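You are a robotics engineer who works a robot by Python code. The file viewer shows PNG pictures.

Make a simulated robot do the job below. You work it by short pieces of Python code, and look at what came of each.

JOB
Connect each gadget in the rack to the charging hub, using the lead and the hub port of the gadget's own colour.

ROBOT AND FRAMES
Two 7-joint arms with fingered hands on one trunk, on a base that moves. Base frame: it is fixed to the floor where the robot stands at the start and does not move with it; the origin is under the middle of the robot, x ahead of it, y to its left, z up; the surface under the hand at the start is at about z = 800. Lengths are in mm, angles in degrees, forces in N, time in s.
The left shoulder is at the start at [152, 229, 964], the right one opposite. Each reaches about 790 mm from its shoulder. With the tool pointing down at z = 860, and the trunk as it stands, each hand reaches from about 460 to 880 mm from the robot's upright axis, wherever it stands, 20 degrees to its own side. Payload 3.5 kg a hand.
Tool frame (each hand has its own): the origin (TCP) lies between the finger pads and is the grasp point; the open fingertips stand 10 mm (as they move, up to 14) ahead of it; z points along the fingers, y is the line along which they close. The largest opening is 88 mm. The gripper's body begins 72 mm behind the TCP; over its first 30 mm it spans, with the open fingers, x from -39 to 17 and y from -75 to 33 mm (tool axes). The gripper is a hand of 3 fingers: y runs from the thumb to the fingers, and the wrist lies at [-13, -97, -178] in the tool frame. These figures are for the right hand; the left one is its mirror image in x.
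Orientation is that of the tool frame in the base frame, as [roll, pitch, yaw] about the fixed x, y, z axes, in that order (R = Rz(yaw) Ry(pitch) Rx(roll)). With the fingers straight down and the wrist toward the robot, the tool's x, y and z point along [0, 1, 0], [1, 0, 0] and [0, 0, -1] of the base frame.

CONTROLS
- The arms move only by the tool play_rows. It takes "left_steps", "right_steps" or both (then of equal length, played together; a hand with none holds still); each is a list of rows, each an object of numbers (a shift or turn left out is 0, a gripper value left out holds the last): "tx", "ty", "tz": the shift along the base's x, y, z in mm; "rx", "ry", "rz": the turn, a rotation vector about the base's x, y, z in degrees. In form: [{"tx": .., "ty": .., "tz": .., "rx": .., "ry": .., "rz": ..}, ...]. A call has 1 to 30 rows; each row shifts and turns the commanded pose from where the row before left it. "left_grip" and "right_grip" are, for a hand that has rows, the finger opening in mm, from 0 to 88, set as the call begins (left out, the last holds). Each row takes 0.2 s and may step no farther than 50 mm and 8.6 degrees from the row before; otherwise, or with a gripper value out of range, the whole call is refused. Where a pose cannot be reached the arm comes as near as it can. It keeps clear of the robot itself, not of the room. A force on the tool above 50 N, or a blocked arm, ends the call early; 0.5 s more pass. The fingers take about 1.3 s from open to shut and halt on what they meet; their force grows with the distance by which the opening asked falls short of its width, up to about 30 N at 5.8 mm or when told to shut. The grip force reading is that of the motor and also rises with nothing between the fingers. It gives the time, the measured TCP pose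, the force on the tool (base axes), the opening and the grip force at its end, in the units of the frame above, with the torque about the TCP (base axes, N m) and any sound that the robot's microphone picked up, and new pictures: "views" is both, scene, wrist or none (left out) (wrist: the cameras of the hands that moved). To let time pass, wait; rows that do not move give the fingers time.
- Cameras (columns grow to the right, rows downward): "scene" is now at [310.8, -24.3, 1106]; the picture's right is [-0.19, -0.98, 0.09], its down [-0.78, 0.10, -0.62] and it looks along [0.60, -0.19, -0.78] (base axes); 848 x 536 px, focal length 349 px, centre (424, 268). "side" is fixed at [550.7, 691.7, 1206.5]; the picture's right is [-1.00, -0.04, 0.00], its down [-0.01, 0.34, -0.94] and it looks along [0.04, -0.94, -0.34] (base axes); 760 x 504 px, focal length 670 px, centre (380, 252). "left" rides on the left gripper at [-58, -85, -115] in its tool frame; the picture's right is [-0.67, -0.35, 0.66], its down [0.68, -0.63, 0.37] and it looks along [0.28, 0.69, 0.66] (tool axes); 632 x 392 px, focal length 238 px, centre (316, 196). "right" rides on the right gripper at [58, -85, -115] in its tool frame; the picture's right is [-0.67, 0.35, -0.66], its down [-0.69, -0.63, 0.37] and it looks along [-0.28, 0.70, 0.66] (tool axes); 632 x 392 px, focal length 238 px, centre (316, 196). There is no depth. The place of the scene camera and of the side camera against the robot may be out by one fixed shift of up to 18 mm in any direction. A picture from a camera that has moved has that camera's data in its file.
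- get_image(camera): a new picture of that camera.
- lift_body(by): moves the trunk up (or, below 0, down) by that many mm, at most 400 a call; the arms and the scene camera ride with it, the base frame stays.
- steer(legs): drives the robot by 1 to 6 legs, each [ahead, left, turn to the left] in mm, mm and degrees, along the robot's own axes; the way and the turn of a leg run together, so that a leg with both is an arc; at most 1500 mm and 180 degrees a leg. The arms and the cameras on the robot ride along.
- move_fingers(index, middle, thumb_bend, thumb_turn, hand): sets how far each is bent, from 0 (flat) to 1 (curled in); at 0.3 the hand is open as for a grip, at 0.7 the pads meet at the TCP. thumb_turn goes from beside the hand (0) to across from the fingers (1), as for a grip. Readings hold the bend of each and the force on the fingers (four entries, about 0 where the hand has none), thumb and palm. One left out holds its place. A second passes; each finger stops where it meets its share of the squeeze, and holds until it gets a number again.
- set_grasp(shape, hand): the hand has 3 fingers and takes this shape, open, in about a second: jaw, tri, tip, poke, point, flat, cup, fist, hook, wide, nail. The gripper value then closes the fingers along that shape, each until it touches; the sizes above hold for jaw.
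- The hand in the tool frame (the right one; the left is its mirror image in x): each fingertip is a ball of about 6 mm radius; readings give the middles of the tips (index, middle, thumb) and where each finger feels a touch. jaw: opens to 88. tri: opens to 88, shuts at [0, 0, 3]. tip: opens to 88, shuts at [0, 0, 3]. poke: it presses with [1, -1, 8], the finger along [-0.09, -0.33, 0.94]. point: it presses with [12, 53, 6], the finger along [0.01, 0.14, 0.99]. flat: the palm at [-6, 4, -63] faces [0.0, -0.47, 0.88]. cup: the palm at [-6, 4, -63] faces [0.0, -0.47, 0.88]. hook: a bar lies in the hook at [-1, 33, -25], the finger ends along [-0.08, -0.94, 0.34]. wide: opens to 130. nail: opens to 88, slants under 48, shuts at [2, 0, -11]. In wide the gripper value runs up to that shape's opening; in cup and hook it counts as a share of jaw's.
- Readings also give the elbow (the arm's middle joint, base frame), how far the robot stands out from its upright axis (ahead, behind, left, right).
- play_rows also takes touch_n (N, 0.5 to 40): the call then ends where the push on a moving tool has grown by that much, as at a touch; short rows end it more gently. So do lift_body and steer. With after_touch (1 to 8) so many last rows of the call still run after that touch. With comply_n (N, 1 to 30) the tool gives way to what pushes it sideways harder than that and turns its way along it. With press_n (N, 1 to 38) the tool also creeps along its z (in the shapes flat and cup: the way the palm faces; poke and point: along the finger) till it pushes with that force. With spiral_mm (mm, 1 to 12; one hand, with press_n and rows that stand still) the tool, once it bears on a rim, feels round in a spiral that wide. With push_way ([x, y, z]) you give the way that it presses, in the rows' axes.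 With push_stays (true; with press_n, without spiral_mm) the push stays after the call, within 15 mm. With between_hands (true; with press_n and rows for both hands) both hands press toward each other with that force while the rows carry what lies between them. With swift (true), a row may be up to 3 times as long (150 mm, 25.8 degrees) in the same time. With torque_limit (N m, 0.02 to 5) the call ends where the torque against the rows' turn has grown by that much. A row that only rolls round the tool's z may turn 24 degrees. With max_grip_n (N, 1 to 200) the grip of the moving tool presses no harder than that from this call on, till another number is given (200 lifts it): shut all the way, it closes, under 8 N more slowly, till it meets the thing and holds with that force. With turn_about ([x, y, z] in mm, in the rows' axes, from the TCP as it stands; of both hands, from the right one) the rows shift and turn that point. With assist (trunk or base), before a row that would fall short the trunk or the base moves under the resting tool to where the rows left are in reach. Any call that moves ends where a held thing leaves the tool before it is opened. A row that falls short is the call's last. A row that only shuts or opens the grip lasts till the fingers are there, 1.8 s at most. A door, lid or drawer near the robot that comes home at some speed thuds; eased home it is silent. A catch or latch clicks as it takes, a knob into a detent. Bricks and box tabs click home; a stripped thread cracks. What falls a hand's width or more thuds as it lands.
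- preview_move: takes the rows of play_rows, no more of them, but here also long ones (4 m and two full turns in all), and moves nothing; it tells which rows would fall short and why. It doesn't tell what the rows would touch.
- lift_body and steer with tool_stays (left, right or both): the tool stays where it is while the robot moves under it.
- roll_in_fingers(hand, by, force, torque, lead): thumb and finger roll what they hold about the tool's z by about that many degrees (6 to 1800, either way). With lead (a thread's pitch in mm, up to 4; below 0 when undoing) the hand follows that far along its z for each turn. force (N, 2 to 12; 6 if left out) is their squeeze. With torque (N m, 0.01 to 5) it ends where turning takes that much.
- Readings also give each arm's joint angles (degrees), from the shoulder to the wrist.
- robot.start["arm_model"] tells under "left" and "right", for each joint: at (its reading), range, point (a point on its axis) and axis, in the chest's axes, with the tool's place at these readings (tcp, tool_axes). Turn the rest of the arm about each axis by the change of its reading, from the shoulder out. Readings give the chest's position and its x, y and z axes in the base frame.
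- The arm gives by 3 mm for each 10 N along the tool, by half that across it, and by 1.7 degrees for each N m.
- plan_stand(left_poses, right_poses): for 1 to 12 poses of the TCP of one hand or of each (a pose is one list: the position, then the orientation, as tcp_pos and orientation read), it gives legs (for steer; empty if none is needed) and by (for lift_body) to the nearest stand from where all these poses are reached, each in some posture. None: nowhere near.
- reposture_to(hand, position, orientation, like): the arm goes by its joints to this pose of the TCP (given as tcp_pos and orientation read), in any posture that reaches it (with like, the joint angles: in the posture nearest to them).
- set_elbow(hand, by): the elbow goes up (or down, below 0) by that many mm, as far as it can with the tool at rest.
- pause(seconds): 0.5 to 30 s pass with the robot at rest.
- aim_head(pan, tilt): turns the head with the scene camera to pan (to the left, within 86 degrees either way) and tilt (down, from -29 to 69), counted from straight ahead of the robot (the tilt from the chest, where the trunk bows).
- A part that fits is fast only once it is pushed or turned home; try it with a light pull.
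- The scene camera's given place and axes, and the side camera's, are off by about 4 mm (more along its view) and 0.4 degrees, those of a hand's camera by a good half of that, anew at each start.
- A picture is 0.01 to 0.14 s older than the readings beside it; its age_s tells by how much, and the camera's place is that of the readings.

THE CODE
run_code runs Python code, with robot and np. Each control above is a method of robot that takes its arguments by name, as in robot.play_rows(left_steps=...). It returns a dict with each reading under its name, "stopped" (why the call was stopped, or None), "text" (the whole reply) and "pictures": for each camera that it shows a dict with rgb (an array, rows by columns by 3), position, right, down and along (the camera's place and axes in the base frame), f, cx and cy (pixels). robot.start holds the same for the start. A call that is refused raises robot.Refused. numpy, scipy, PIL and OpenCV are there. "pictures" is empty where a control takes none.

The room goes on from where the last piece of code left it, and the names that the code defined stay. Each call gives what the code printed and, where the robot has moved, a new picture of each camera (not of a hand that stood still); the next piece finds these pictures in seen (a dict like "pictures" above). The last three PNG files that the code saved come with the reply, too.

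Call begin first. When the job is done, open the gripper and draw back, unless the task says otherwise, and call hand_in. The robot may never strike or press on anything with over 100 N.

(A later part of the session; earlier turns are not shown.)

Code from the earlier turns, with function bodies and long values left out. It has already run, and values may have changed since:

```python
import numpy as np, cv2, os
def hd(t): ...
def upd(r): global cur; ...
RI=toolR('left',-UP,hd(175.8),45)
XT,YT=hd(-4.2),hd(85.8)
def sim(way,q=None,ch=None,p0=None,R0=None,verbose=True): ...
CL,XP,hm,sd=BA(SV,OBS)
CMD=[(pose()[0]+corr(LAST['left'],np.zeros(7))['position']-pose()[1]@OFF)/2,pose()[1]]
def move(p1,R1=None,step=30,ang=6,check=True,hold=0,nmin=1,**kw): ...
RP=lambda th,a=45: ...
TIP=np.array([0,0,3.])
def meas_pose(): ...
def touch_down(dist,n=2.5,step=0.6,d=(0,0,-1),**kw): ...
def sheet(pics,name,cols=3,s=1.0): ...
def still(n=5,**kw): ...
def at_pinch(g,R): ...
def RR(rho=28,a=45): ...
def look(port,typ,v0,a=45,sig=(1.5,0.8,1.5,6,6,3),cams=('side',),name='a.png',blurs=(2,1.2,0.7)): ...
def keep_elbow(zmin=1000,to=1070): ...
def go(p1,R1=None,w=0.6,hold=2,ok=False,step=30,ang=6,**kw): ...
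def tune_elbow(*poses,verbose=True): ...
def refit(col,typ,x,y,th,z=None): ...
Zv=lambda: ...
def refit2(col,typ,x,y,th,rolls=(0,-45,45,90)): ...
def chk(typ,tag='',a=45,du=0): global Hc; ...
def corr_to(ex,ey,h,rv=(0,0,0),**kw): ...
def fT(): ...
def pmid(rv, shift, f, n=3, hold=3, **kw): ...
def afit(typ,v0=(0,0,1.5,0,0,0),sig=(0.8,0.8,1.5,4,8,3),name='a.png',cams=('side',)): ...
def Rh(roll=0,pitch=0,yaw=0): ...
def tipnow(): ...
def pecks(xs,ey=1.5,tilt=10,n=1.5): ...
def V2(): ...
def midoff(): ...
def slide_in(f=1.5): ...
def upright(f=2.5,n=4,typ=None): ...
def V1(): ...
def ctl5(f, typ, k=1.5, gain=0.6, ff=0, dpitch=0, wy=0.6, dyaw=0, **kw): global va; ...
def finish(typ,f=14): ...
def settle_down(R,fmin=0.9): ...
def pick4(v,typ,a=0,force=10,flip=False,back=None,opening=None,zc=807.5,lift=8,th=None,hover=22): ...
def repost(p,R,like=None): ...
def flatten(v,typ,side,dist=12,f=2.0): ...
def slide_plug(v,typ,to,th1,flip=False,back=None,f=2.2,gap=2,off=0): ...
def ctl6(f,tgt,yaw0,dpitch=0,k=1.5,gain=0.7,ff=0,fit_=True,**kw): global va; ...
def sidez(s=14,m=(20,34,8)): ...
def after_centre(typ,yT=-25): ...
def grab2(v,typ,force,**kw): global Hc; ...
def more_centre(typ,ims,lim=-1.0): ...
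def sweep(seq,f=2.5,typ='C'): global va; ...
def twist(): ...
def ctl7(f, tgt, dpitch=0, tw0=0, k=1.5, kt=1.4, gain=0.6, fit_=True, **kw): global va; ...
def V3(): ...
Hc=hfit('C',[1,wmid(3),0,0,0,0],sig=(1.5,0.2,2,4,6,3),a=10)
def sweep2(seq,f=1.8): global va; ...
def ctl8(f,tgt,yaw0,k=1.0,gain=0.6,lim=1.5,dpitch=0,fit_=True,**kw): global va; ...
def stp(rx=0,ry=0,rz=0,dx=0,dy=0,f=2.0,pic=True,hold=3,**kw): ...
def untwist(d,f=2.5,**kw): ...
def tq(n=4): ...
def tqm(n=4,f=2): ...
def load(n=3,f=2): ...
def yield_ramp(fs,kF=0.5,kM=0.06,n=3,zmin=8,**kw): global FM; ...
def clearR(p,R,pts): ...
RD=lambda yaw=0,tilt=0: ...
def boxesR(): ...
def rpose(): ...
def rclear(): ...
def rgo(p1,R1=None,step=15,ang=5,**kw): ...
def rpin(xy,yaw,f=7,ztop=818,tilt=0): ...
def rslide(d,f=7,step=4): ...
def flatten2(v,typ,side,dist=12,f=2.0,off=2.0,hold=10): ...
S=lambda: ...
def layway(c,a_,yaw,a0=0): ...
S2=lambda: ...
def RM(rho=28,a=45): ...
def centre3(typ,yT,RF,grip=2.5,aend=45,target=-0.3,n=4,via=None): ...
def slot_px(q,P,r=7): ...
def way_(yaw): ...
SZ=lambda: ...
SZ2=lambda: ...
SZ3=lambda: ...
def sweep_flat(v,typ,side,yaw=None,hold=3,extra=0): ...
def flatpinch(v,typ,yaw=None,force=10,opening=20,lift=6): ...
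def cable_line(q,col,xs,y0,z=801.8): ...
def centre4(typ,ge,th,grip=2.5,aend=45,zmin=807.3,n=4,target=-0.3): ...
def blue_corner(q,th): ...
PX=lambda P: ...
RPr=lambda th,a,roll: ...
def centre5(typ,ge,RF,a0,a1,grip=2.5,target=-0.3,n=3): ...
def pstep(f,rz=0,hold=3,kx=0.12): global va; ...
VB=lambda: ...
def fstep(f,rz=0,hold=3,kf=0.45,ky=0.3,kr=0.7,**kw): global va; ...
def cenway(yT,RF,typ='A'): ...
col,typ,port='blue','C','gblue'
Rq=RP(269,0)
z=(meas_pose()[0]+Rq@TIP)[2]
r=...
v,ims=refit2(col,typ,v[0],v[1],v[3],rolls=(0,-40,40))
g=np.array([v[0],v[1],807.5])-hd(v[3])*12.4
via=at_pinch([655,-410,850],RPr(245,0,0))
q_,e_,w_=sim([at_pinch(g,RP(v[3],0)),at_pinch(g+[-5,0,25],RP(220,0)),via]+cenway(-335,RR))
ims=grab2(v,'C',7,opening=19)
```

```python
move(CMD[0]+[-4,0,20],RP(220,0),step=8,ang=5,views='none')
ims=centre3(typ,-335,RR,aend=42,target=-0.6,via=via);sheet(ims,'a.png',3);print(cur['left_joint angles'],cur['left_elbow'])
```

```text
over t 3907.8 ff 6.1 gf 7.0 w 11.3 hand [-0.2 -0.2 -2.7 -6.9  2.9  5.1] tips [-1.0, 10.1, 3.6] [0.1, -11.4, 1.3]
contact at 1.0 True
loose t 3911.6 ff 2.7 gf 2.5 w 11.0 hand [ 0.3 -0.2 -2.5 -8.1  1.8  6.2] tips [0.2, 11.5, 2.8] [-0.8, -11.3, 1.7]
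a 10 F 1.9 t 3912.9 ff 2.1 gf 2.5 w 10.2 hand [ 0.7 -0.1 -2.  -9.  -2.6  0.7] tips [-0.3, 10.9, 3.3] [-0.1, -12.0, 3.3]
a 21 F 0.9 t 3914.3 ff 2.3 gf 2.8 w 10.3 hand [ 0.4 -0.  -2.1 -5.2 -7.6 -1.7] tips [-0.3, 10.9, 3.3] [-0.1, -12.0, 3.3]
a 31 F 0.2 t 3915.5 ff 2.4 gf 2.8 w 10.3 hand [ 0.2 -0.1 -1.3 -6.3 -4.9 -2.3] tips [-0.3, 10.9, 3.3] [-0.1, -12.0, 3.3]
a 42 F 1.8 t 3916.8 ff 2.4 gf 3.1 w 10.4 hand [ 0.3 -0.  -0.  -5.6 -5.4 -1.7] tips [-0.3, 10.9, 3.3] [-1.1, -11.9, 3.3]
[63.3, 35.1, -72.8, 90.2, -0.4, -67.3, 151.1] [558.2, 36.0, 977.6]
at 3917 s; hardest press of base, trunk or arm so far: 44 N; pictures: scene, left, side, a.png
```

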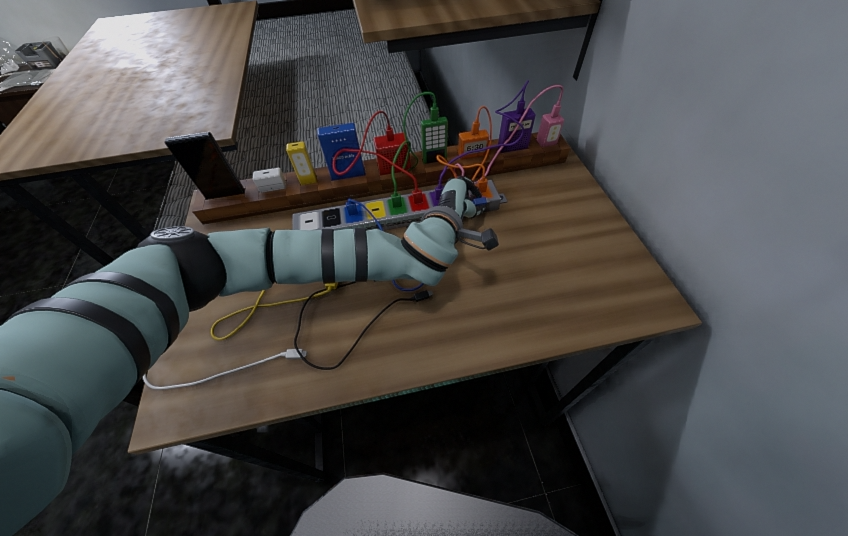

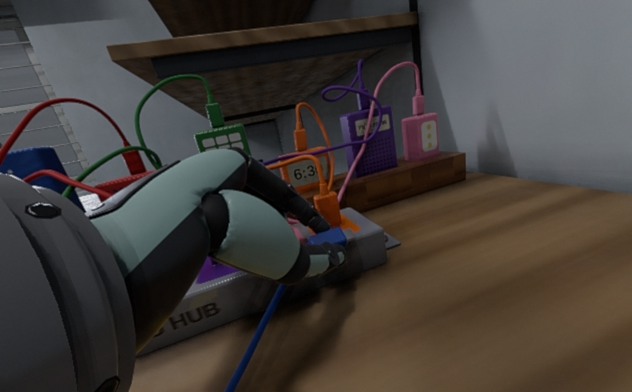

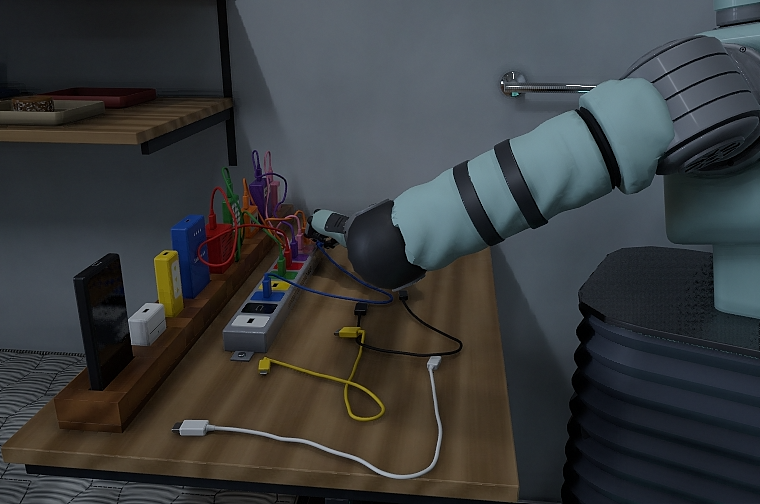

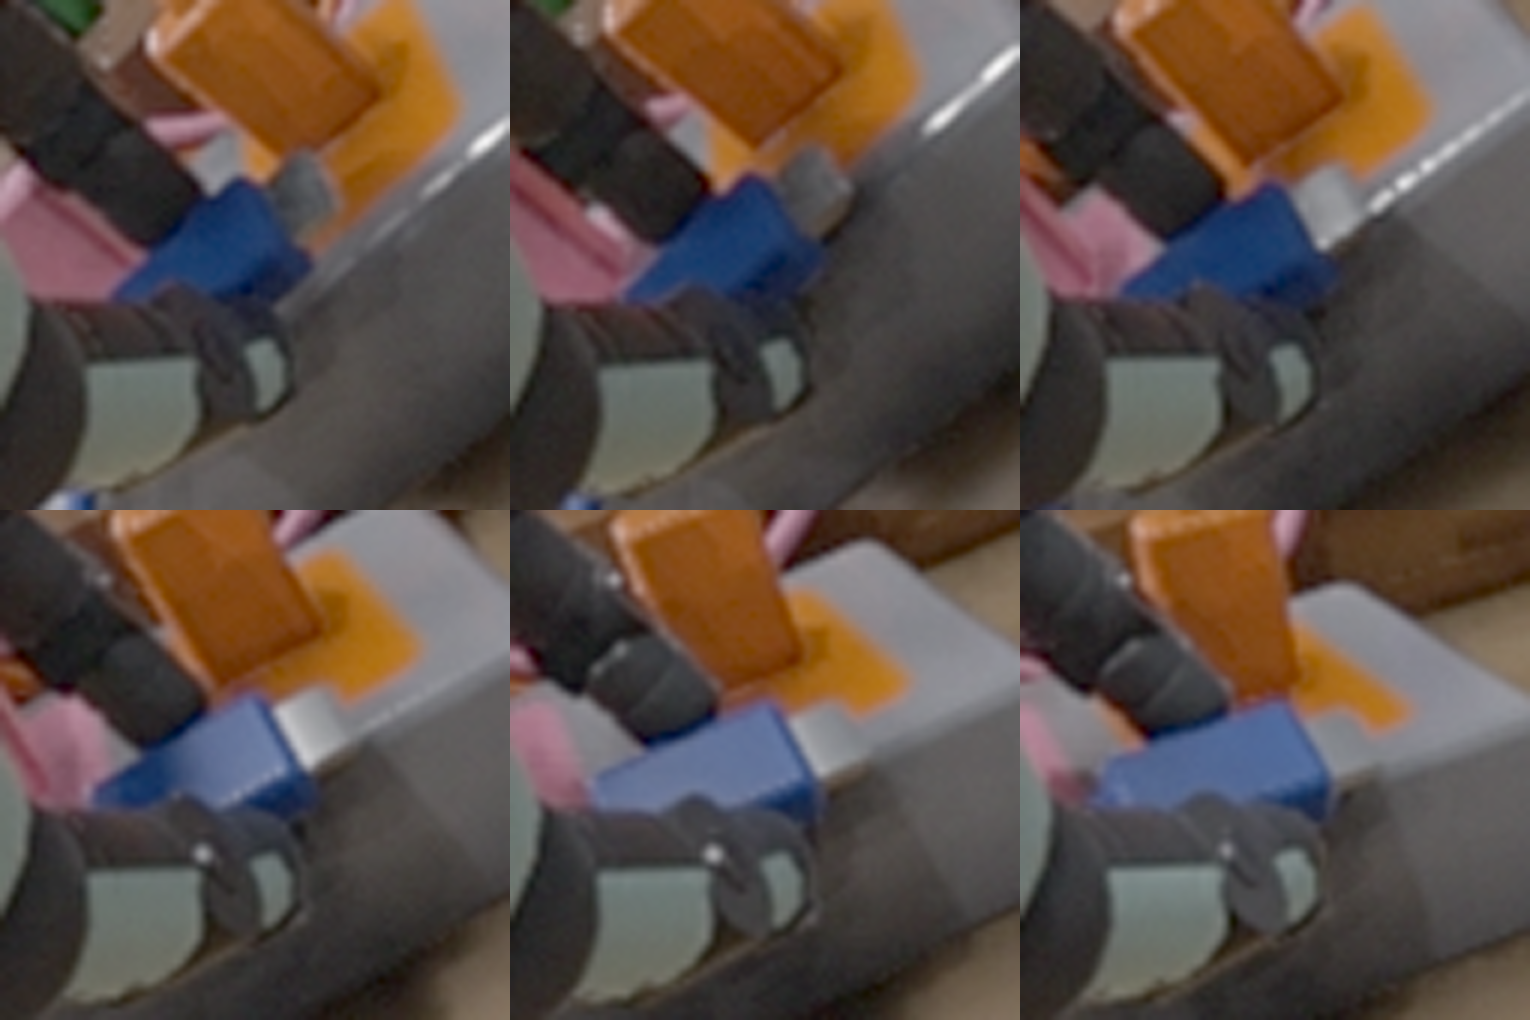

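```python
uc=RR()[1];g0=CMD[0]+CMD[1]@TIP;g1=g0+uc*14;print(XP['gblue'])
wayP=[at_pinch(g1,CMD[1]),at_pinch(g1+[-22,5,30],RR(16,15)[0]),at_pinch([670,-320,930],RP(225,-12)),at_pinch([715,-230,985],RP(192,-35)),at_pinch([785,-180,995],RI)]
q_,e_,w_=sim(wayP);assert e_<1.5
ims=[];still(6,left_grip=0,max_grip_n=9.5)
move(*wayP[0],step=3,hold=1,views='wrist');chk(typ,'up',42);ims.append(Zv())
move(*wayP[1],step=12,ang=6,views='none');keep_elbow()
move(*wayP[2],step=16,ang=6,views='wrist');chk(typ,'w2',42);ims.append(Zv())
move(*wayP[3],step=18,ang=6,hold=1,views='wrist');chk(typ,'w3',42);ims.append(Zv())
sheet(ims,'a.png',3)
```

```text
[ 837.38 -169.94  935.83]
   [ 678.56 -383.72  848.62] q [ 64.  35. -72.  92.   1. -69. 150.] err 0.2 elb [558.  34. 978.] (23.3, 'hub', 'h10')
   [ 656.72 -379.97  879.44] q [  73.   27.  -63.   91.   46. -105.  134.] err 0.2 elb [ 558.  -27. 1007.] (23.3, 'hub', 'h10')
   [ 669.56 -320.44  932.93] q [ 84.  42. -63.  95.  76. -96.  79.] err 0.2 elb [ 591.   17. 1090.] (23.3, 'hub', 'h10')
   [ 713.32 -230.36  987.46] q [ 79.  64. -59. 112.  71. -77.  32.] err 0.2 elb [ 588.  131. 1118.] (23.3, 'hub', 'h10')
   [ 782.88 -179.84  997.12] q [ 72.  75. -55. 105.  74. -49. -10.] err 0.2 elb [ 567.  192. 1124.] (23.3, 'hub', 'h10')
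up t 3919.9 ff 8.4 gf 9.0 w 9.4 hand [-0.1  0.  -0.6 -6.5 -5.4 -1.2] tips [-0.9, 9.8, 3.2] [-0.2, -10.5, 0.9]
elbow 994.8 -> 1065.0 
w2 t 3924.9 ff 8.4 gf 10.0 w 10.0 hand [-0.1  0.1 -1.  -4.  -4.7  0.8] tips [-0.9, 9.8, 3.2] [-1.0, -11.7, 1.9]
w3 t 3926.9 ff 8.3 gf 9.5 w 10.0 hand [ 0.7  0.2 -1.7 -3.5 -7.6 -1.4] tips [-1.3, 9.7, 2.5] [-1.0, -11.7, 1.9]
at 3927 s; hardest press of base, trunk or arm so far: 44 N; pictures: scene, left, side, a.png
```

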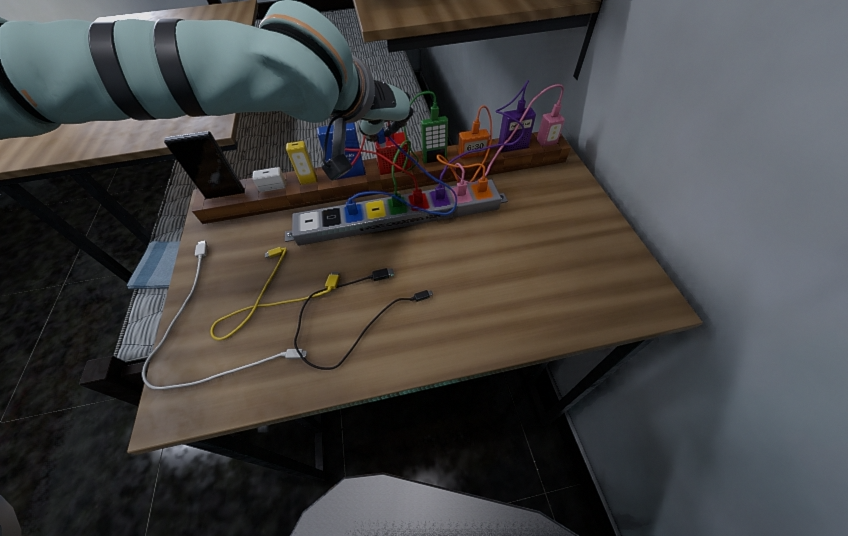

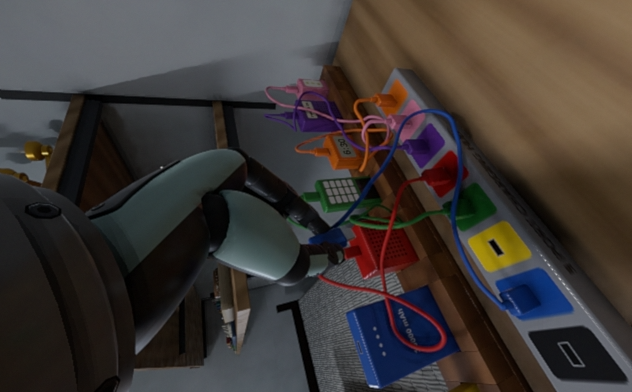

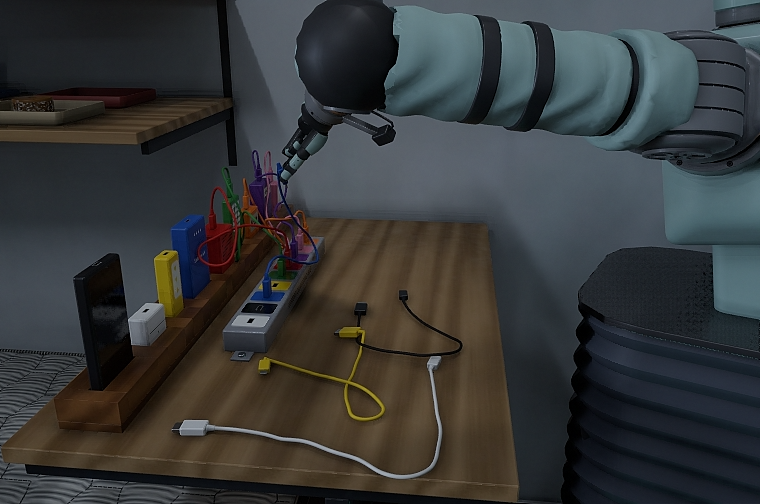

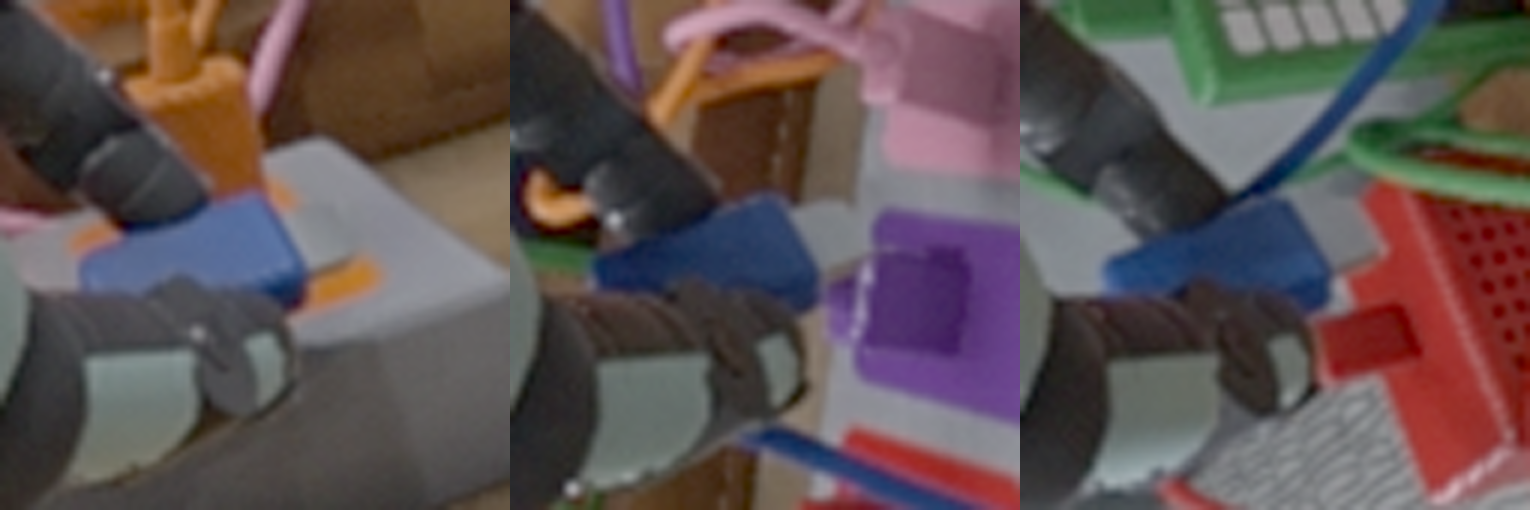

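```python
move(*wayP[4],step=16,ang=5,views='none');go(*at_pinch(XP[port]+[-5,0,42],RI),step=12)
tune_elbow(at_pinch(XP[port]+[0,0,25],RI),at_pinch(XP[port]+[0,0,15],Rh(0,22,0)),tuple(CMD))
Hc['v'][4]-=3;chk(typ,'hover');Lk=look(port,typ,Hc['v'],sig=(1.5,0.4,1.5,5,8,4),cams=('side',));print(cur['left_fingertips'],cur['left_touch'])
```

```text
elbow: q3 -50 score 52 dz -67 [ 66  70 -49  94  79 -47 -25] 1097
hover t 3932.2 ff 8.5 gf 9.5 w 9.5 hand [ 0.9  0.2 -1.5  2.4 -9.5  0.4] tips [-0.4, 10.0, 3.5] [-1.2, -10.7, 1.5]
cam fix [ 0.35 -1.71  0.14] 3 rms 0.05
hand [ 1.    0.35 -1.76  8.42 -8.73  1.04] shift [-0.16 -0.06  0.01] | tip-port (x,y,z) [-5.22, -2.42, 24.15] tilt [-0.58  8.71 -8.1 ] tool-cmd [ 0.36 -1.63  0.32]
[[-0.4, 10.0, 3.5], [6.8, -1.5, -49.1], [-1.2, -10.7, 1.5]] [[-1.8, 6.7, 2.8], None, [-1.8, -6.2, 2.3]]
at 3932 s; hardest press of base, trunk or arm so far: 44 N; pictures: scene, left, side, a.png
```

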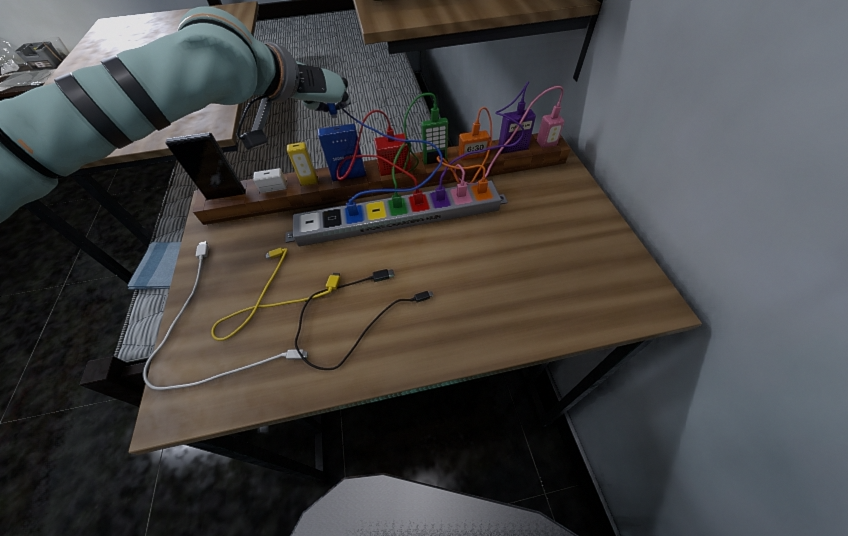

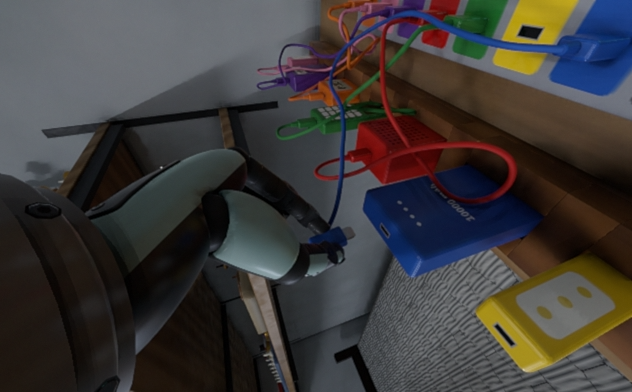

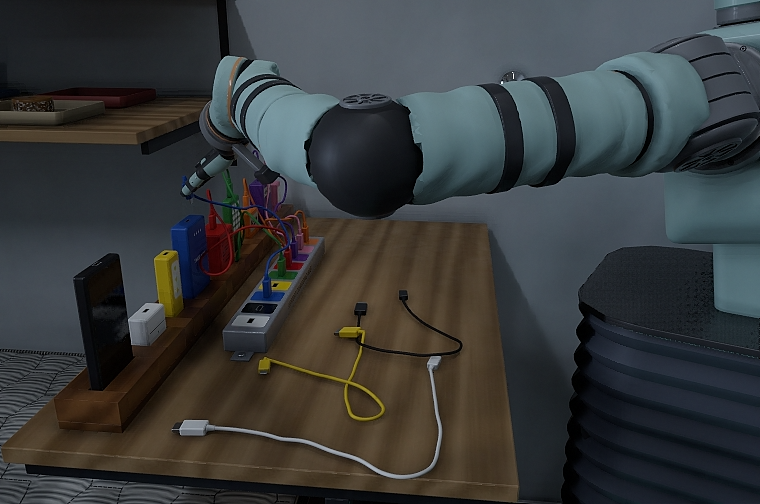

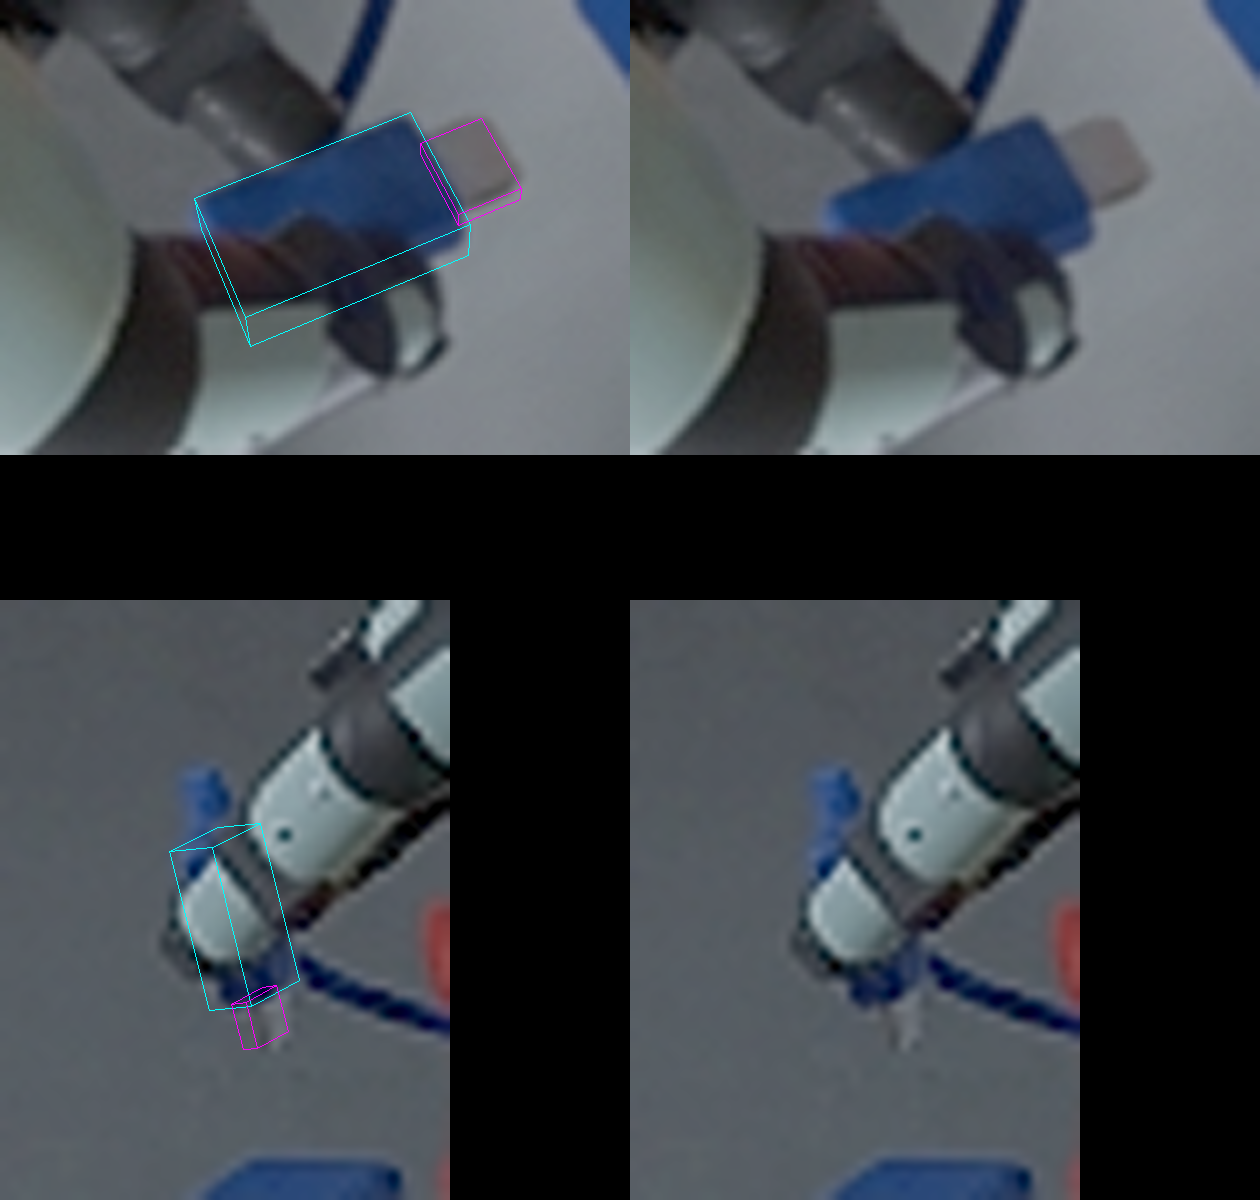

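```python
corr_to(0.5,0.5,8,rv=-YT*8)
Lk=look(port,typ,np.array([0.8,0.2,-1.2,0,-10,0]),sig=(1.5,0.4,1.5,3,6,3),cams=('side',),blurs=(1.5,0.9,0.7));print(cur['left_fingertips'],cur['left_touch'],fT())
```

```text
cam fix [ 0.65 -0.48 -0.7 ] 2 rms 0.02
hand [ 1.09  0.34 -1.6   0.79 -9.43  0.5 ] shift [-0.04 -0.   -0.04] | tip-port (x,y,z) [-0.04, 0.86, 6.68] tilt [-0.66  1.34 -0.62] tool-cmd [ 0.18 -1.2  -0.9 ]
[[-0.4, 10.0, 3.5], [6.8, -1.5, -49.1], [-1.2, -10.7, 1.5]] [[-1.1, 7.0, 3.3], None, [-0.6, -5.9, 3.7]] [-0.24  0.39 -0.3 ]
at 3934 s; hardest press of base, trunk or arm so far: 44 N; pictures: scene, left, side, a.png
```

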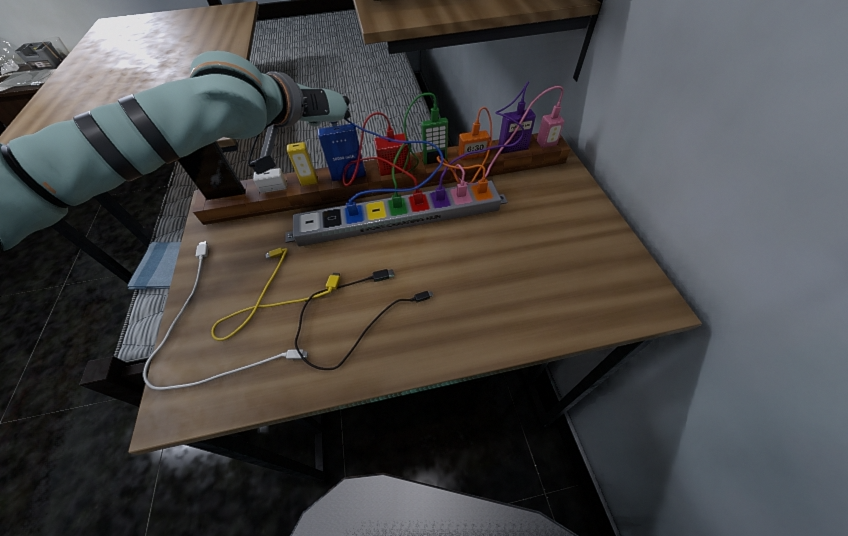

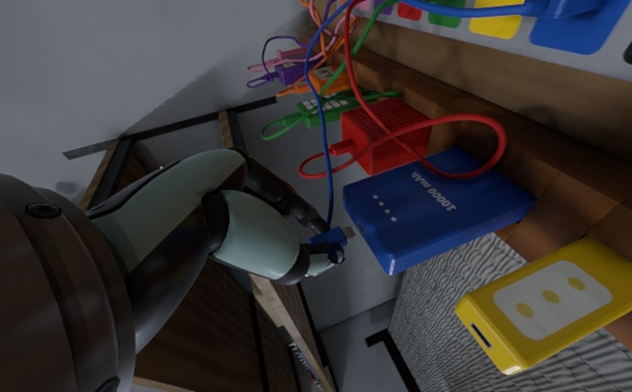

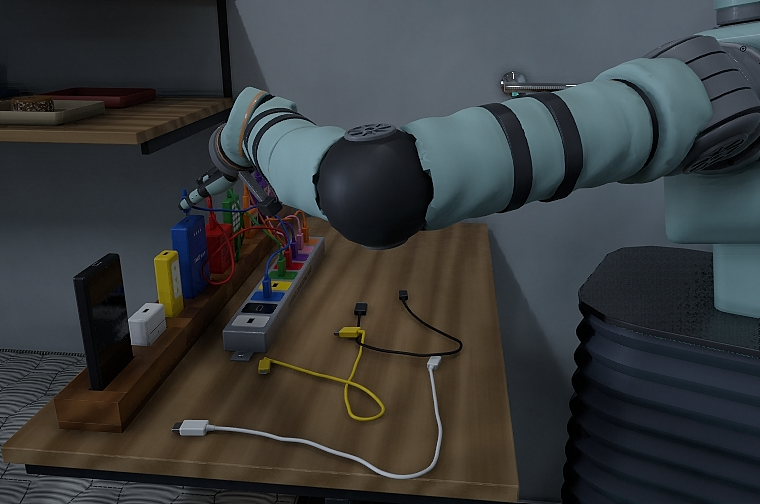

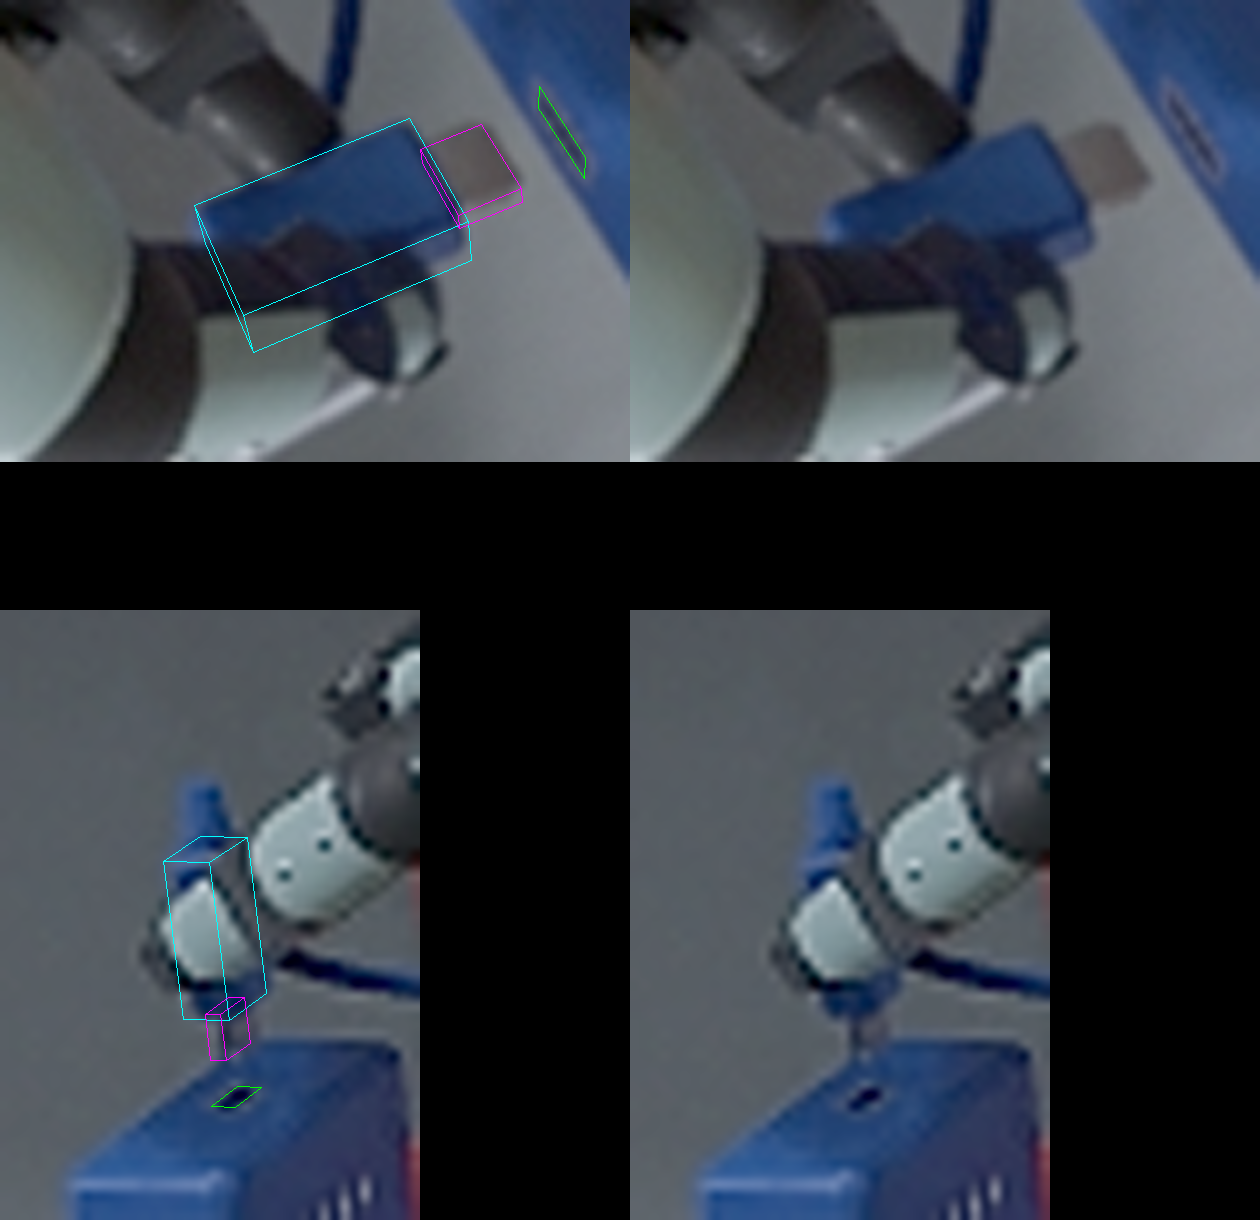

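```python
VREF=Lk['v'].copy();VREF[2]+=0.4
corr_to(0.6,1.5,4,rv=XT*(10-Lk['ang'][0]))
ims=[];ok=pecks([0.4,1.0,-0.2,1.6,-0.8],ey=1.4);print(ok)
if ok:
    MO=midoff();print(MO);slide_in()
    va=afit(typ,v0=(0,0,1.0,10,0,0),name='c.png')
sheet(ims,'b.png',4)
```

```text
peck 0.4 air [-0.1  1.9  2.2] down [ 0.4  1.3 -2.1] corner -2.8 F [-0.3 -0.3  2.3]
True
[-1.51  0.16 18.41]
slide e [ 0.6  0.7 -1.7] F [ 0.4 -0.4  1.3]
slide e [ 0.6  0.7 -1.7] F [-0.2  0.4  1.6]
slide e [ 0.1 -0.5 -2. ] F [-0.5  0.9  0.8]
afit port [0.9 0.2] depth 0.8 tilt [11.7 -0.1  0. ] sd [0.2 0.1 0.1 0.7 1.  0.9]
at 3945 s; hardest press of base, trunk or arm so far: 44 N; pictures: scene, left, side, c.png, b.png
```

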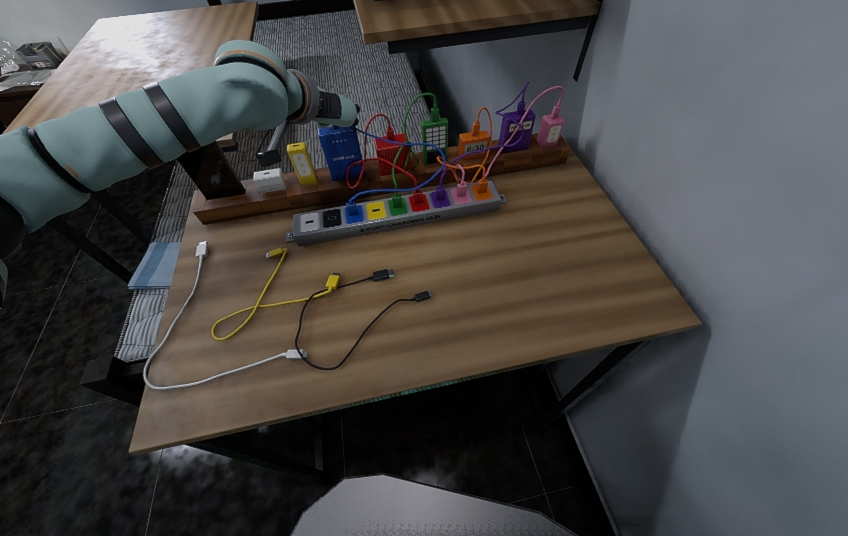

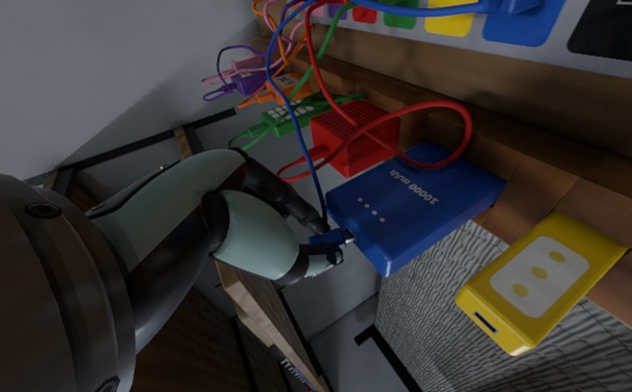

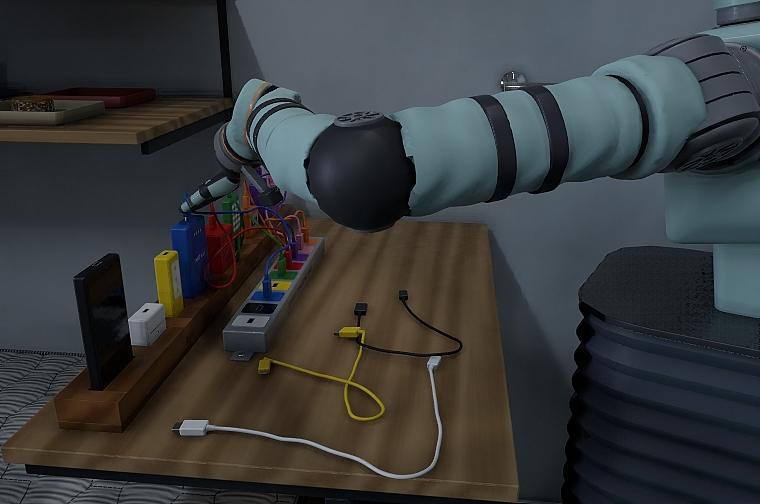

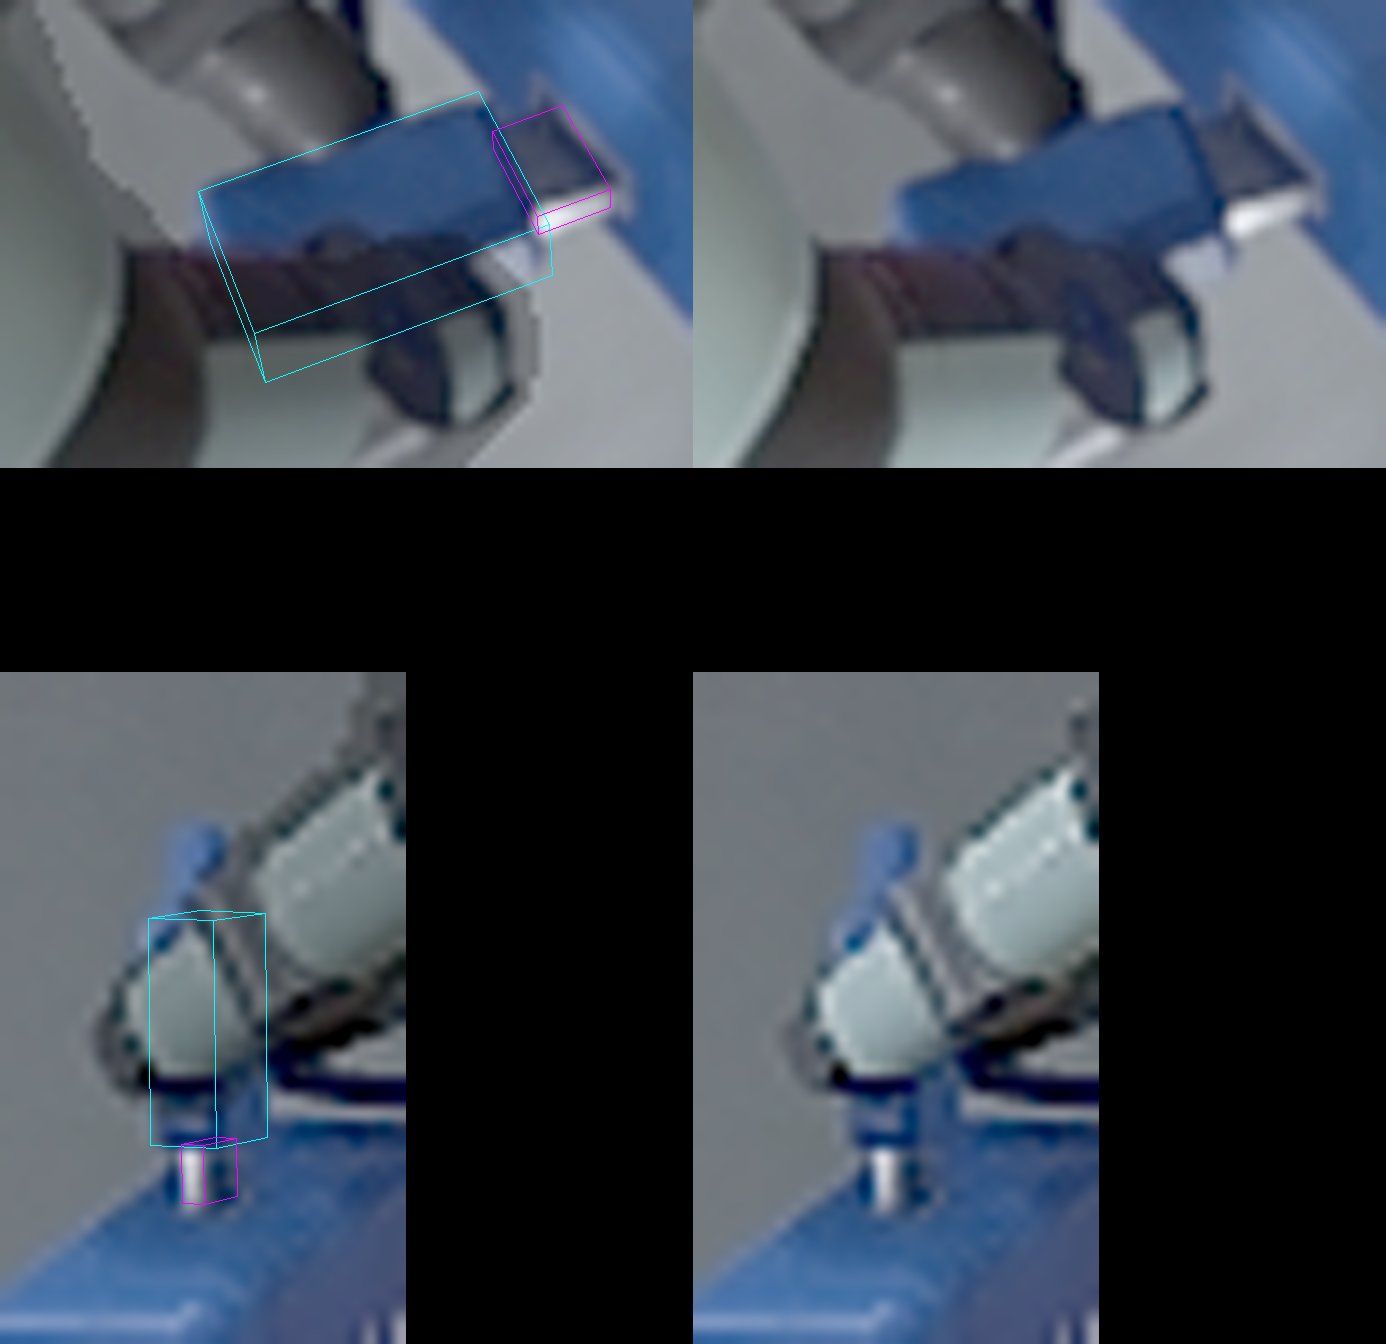

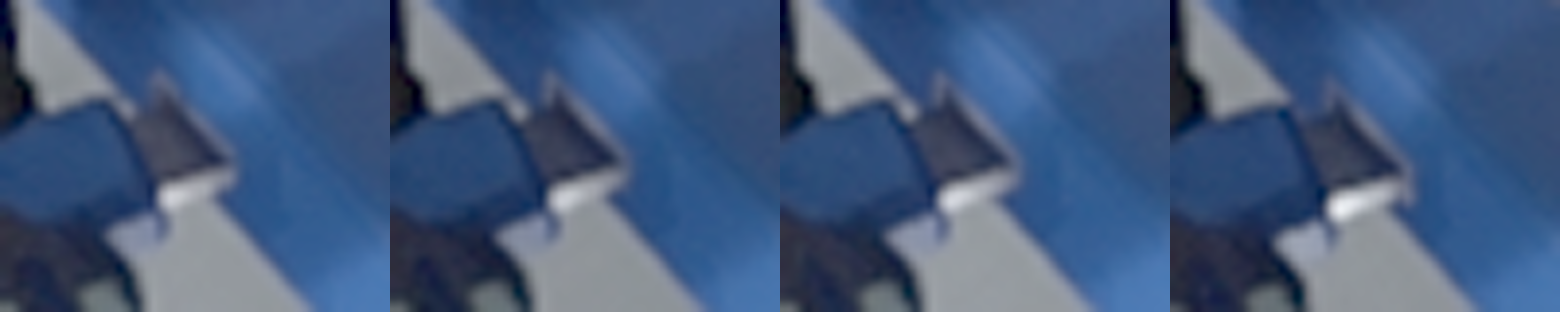

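```python
ims=[]
pmid([0,0,0],-YT*0.5,1.5,n=2,hold=2);print(tipnow().round(1),fT().round(1));ims.extend(V2())
MO[0]+=0.6
upright()
va=afit(typ,v0=(0.5,0,1.5,0,0,0))
sheet(ims,'b.png',4)
```

```text
[ 0.4 -0.3 -2. ] [-0.3  0.9  1.6]
up depth 2.4 mid [-0.1 -2.6 16. ] line y3 r14 gz 15.3 F [0.2 0.4 2.5] hand [ 7. -8.  3.] ff 8.5  
up depth 2.4 mid [-0.3 -1.9 16.1] line y-0 r11 gz 15.3 F [-0.3  0.1  2.3] hand [ 3. -8. -0.] ff 8.9  
up depth 2.0 mid [-1.4 -0.5 16.4] line y-3 r9 gz 15.7 F [-0.1 -0.6  3.3] hand [ 1. -8. -3.] ff 8.9  
up depth 2.1 mid [-0.7 -0.1 16.3] line y2 r5 gz 16.0 F [-0.2 -0.5  2.3] hand [ 0. -8.  0.] ff 9.0  
afit port [1.2 0.4] depth 0.7 tilt [ 3.4 -0.7 -0.1] sd [0.3 0.2 0.1 0.6 0.7 1.1]
at 3952 s; hardest press of base, trunk or arm so far: 44 N; pictures: scene, left, side, a.png, b.png
```

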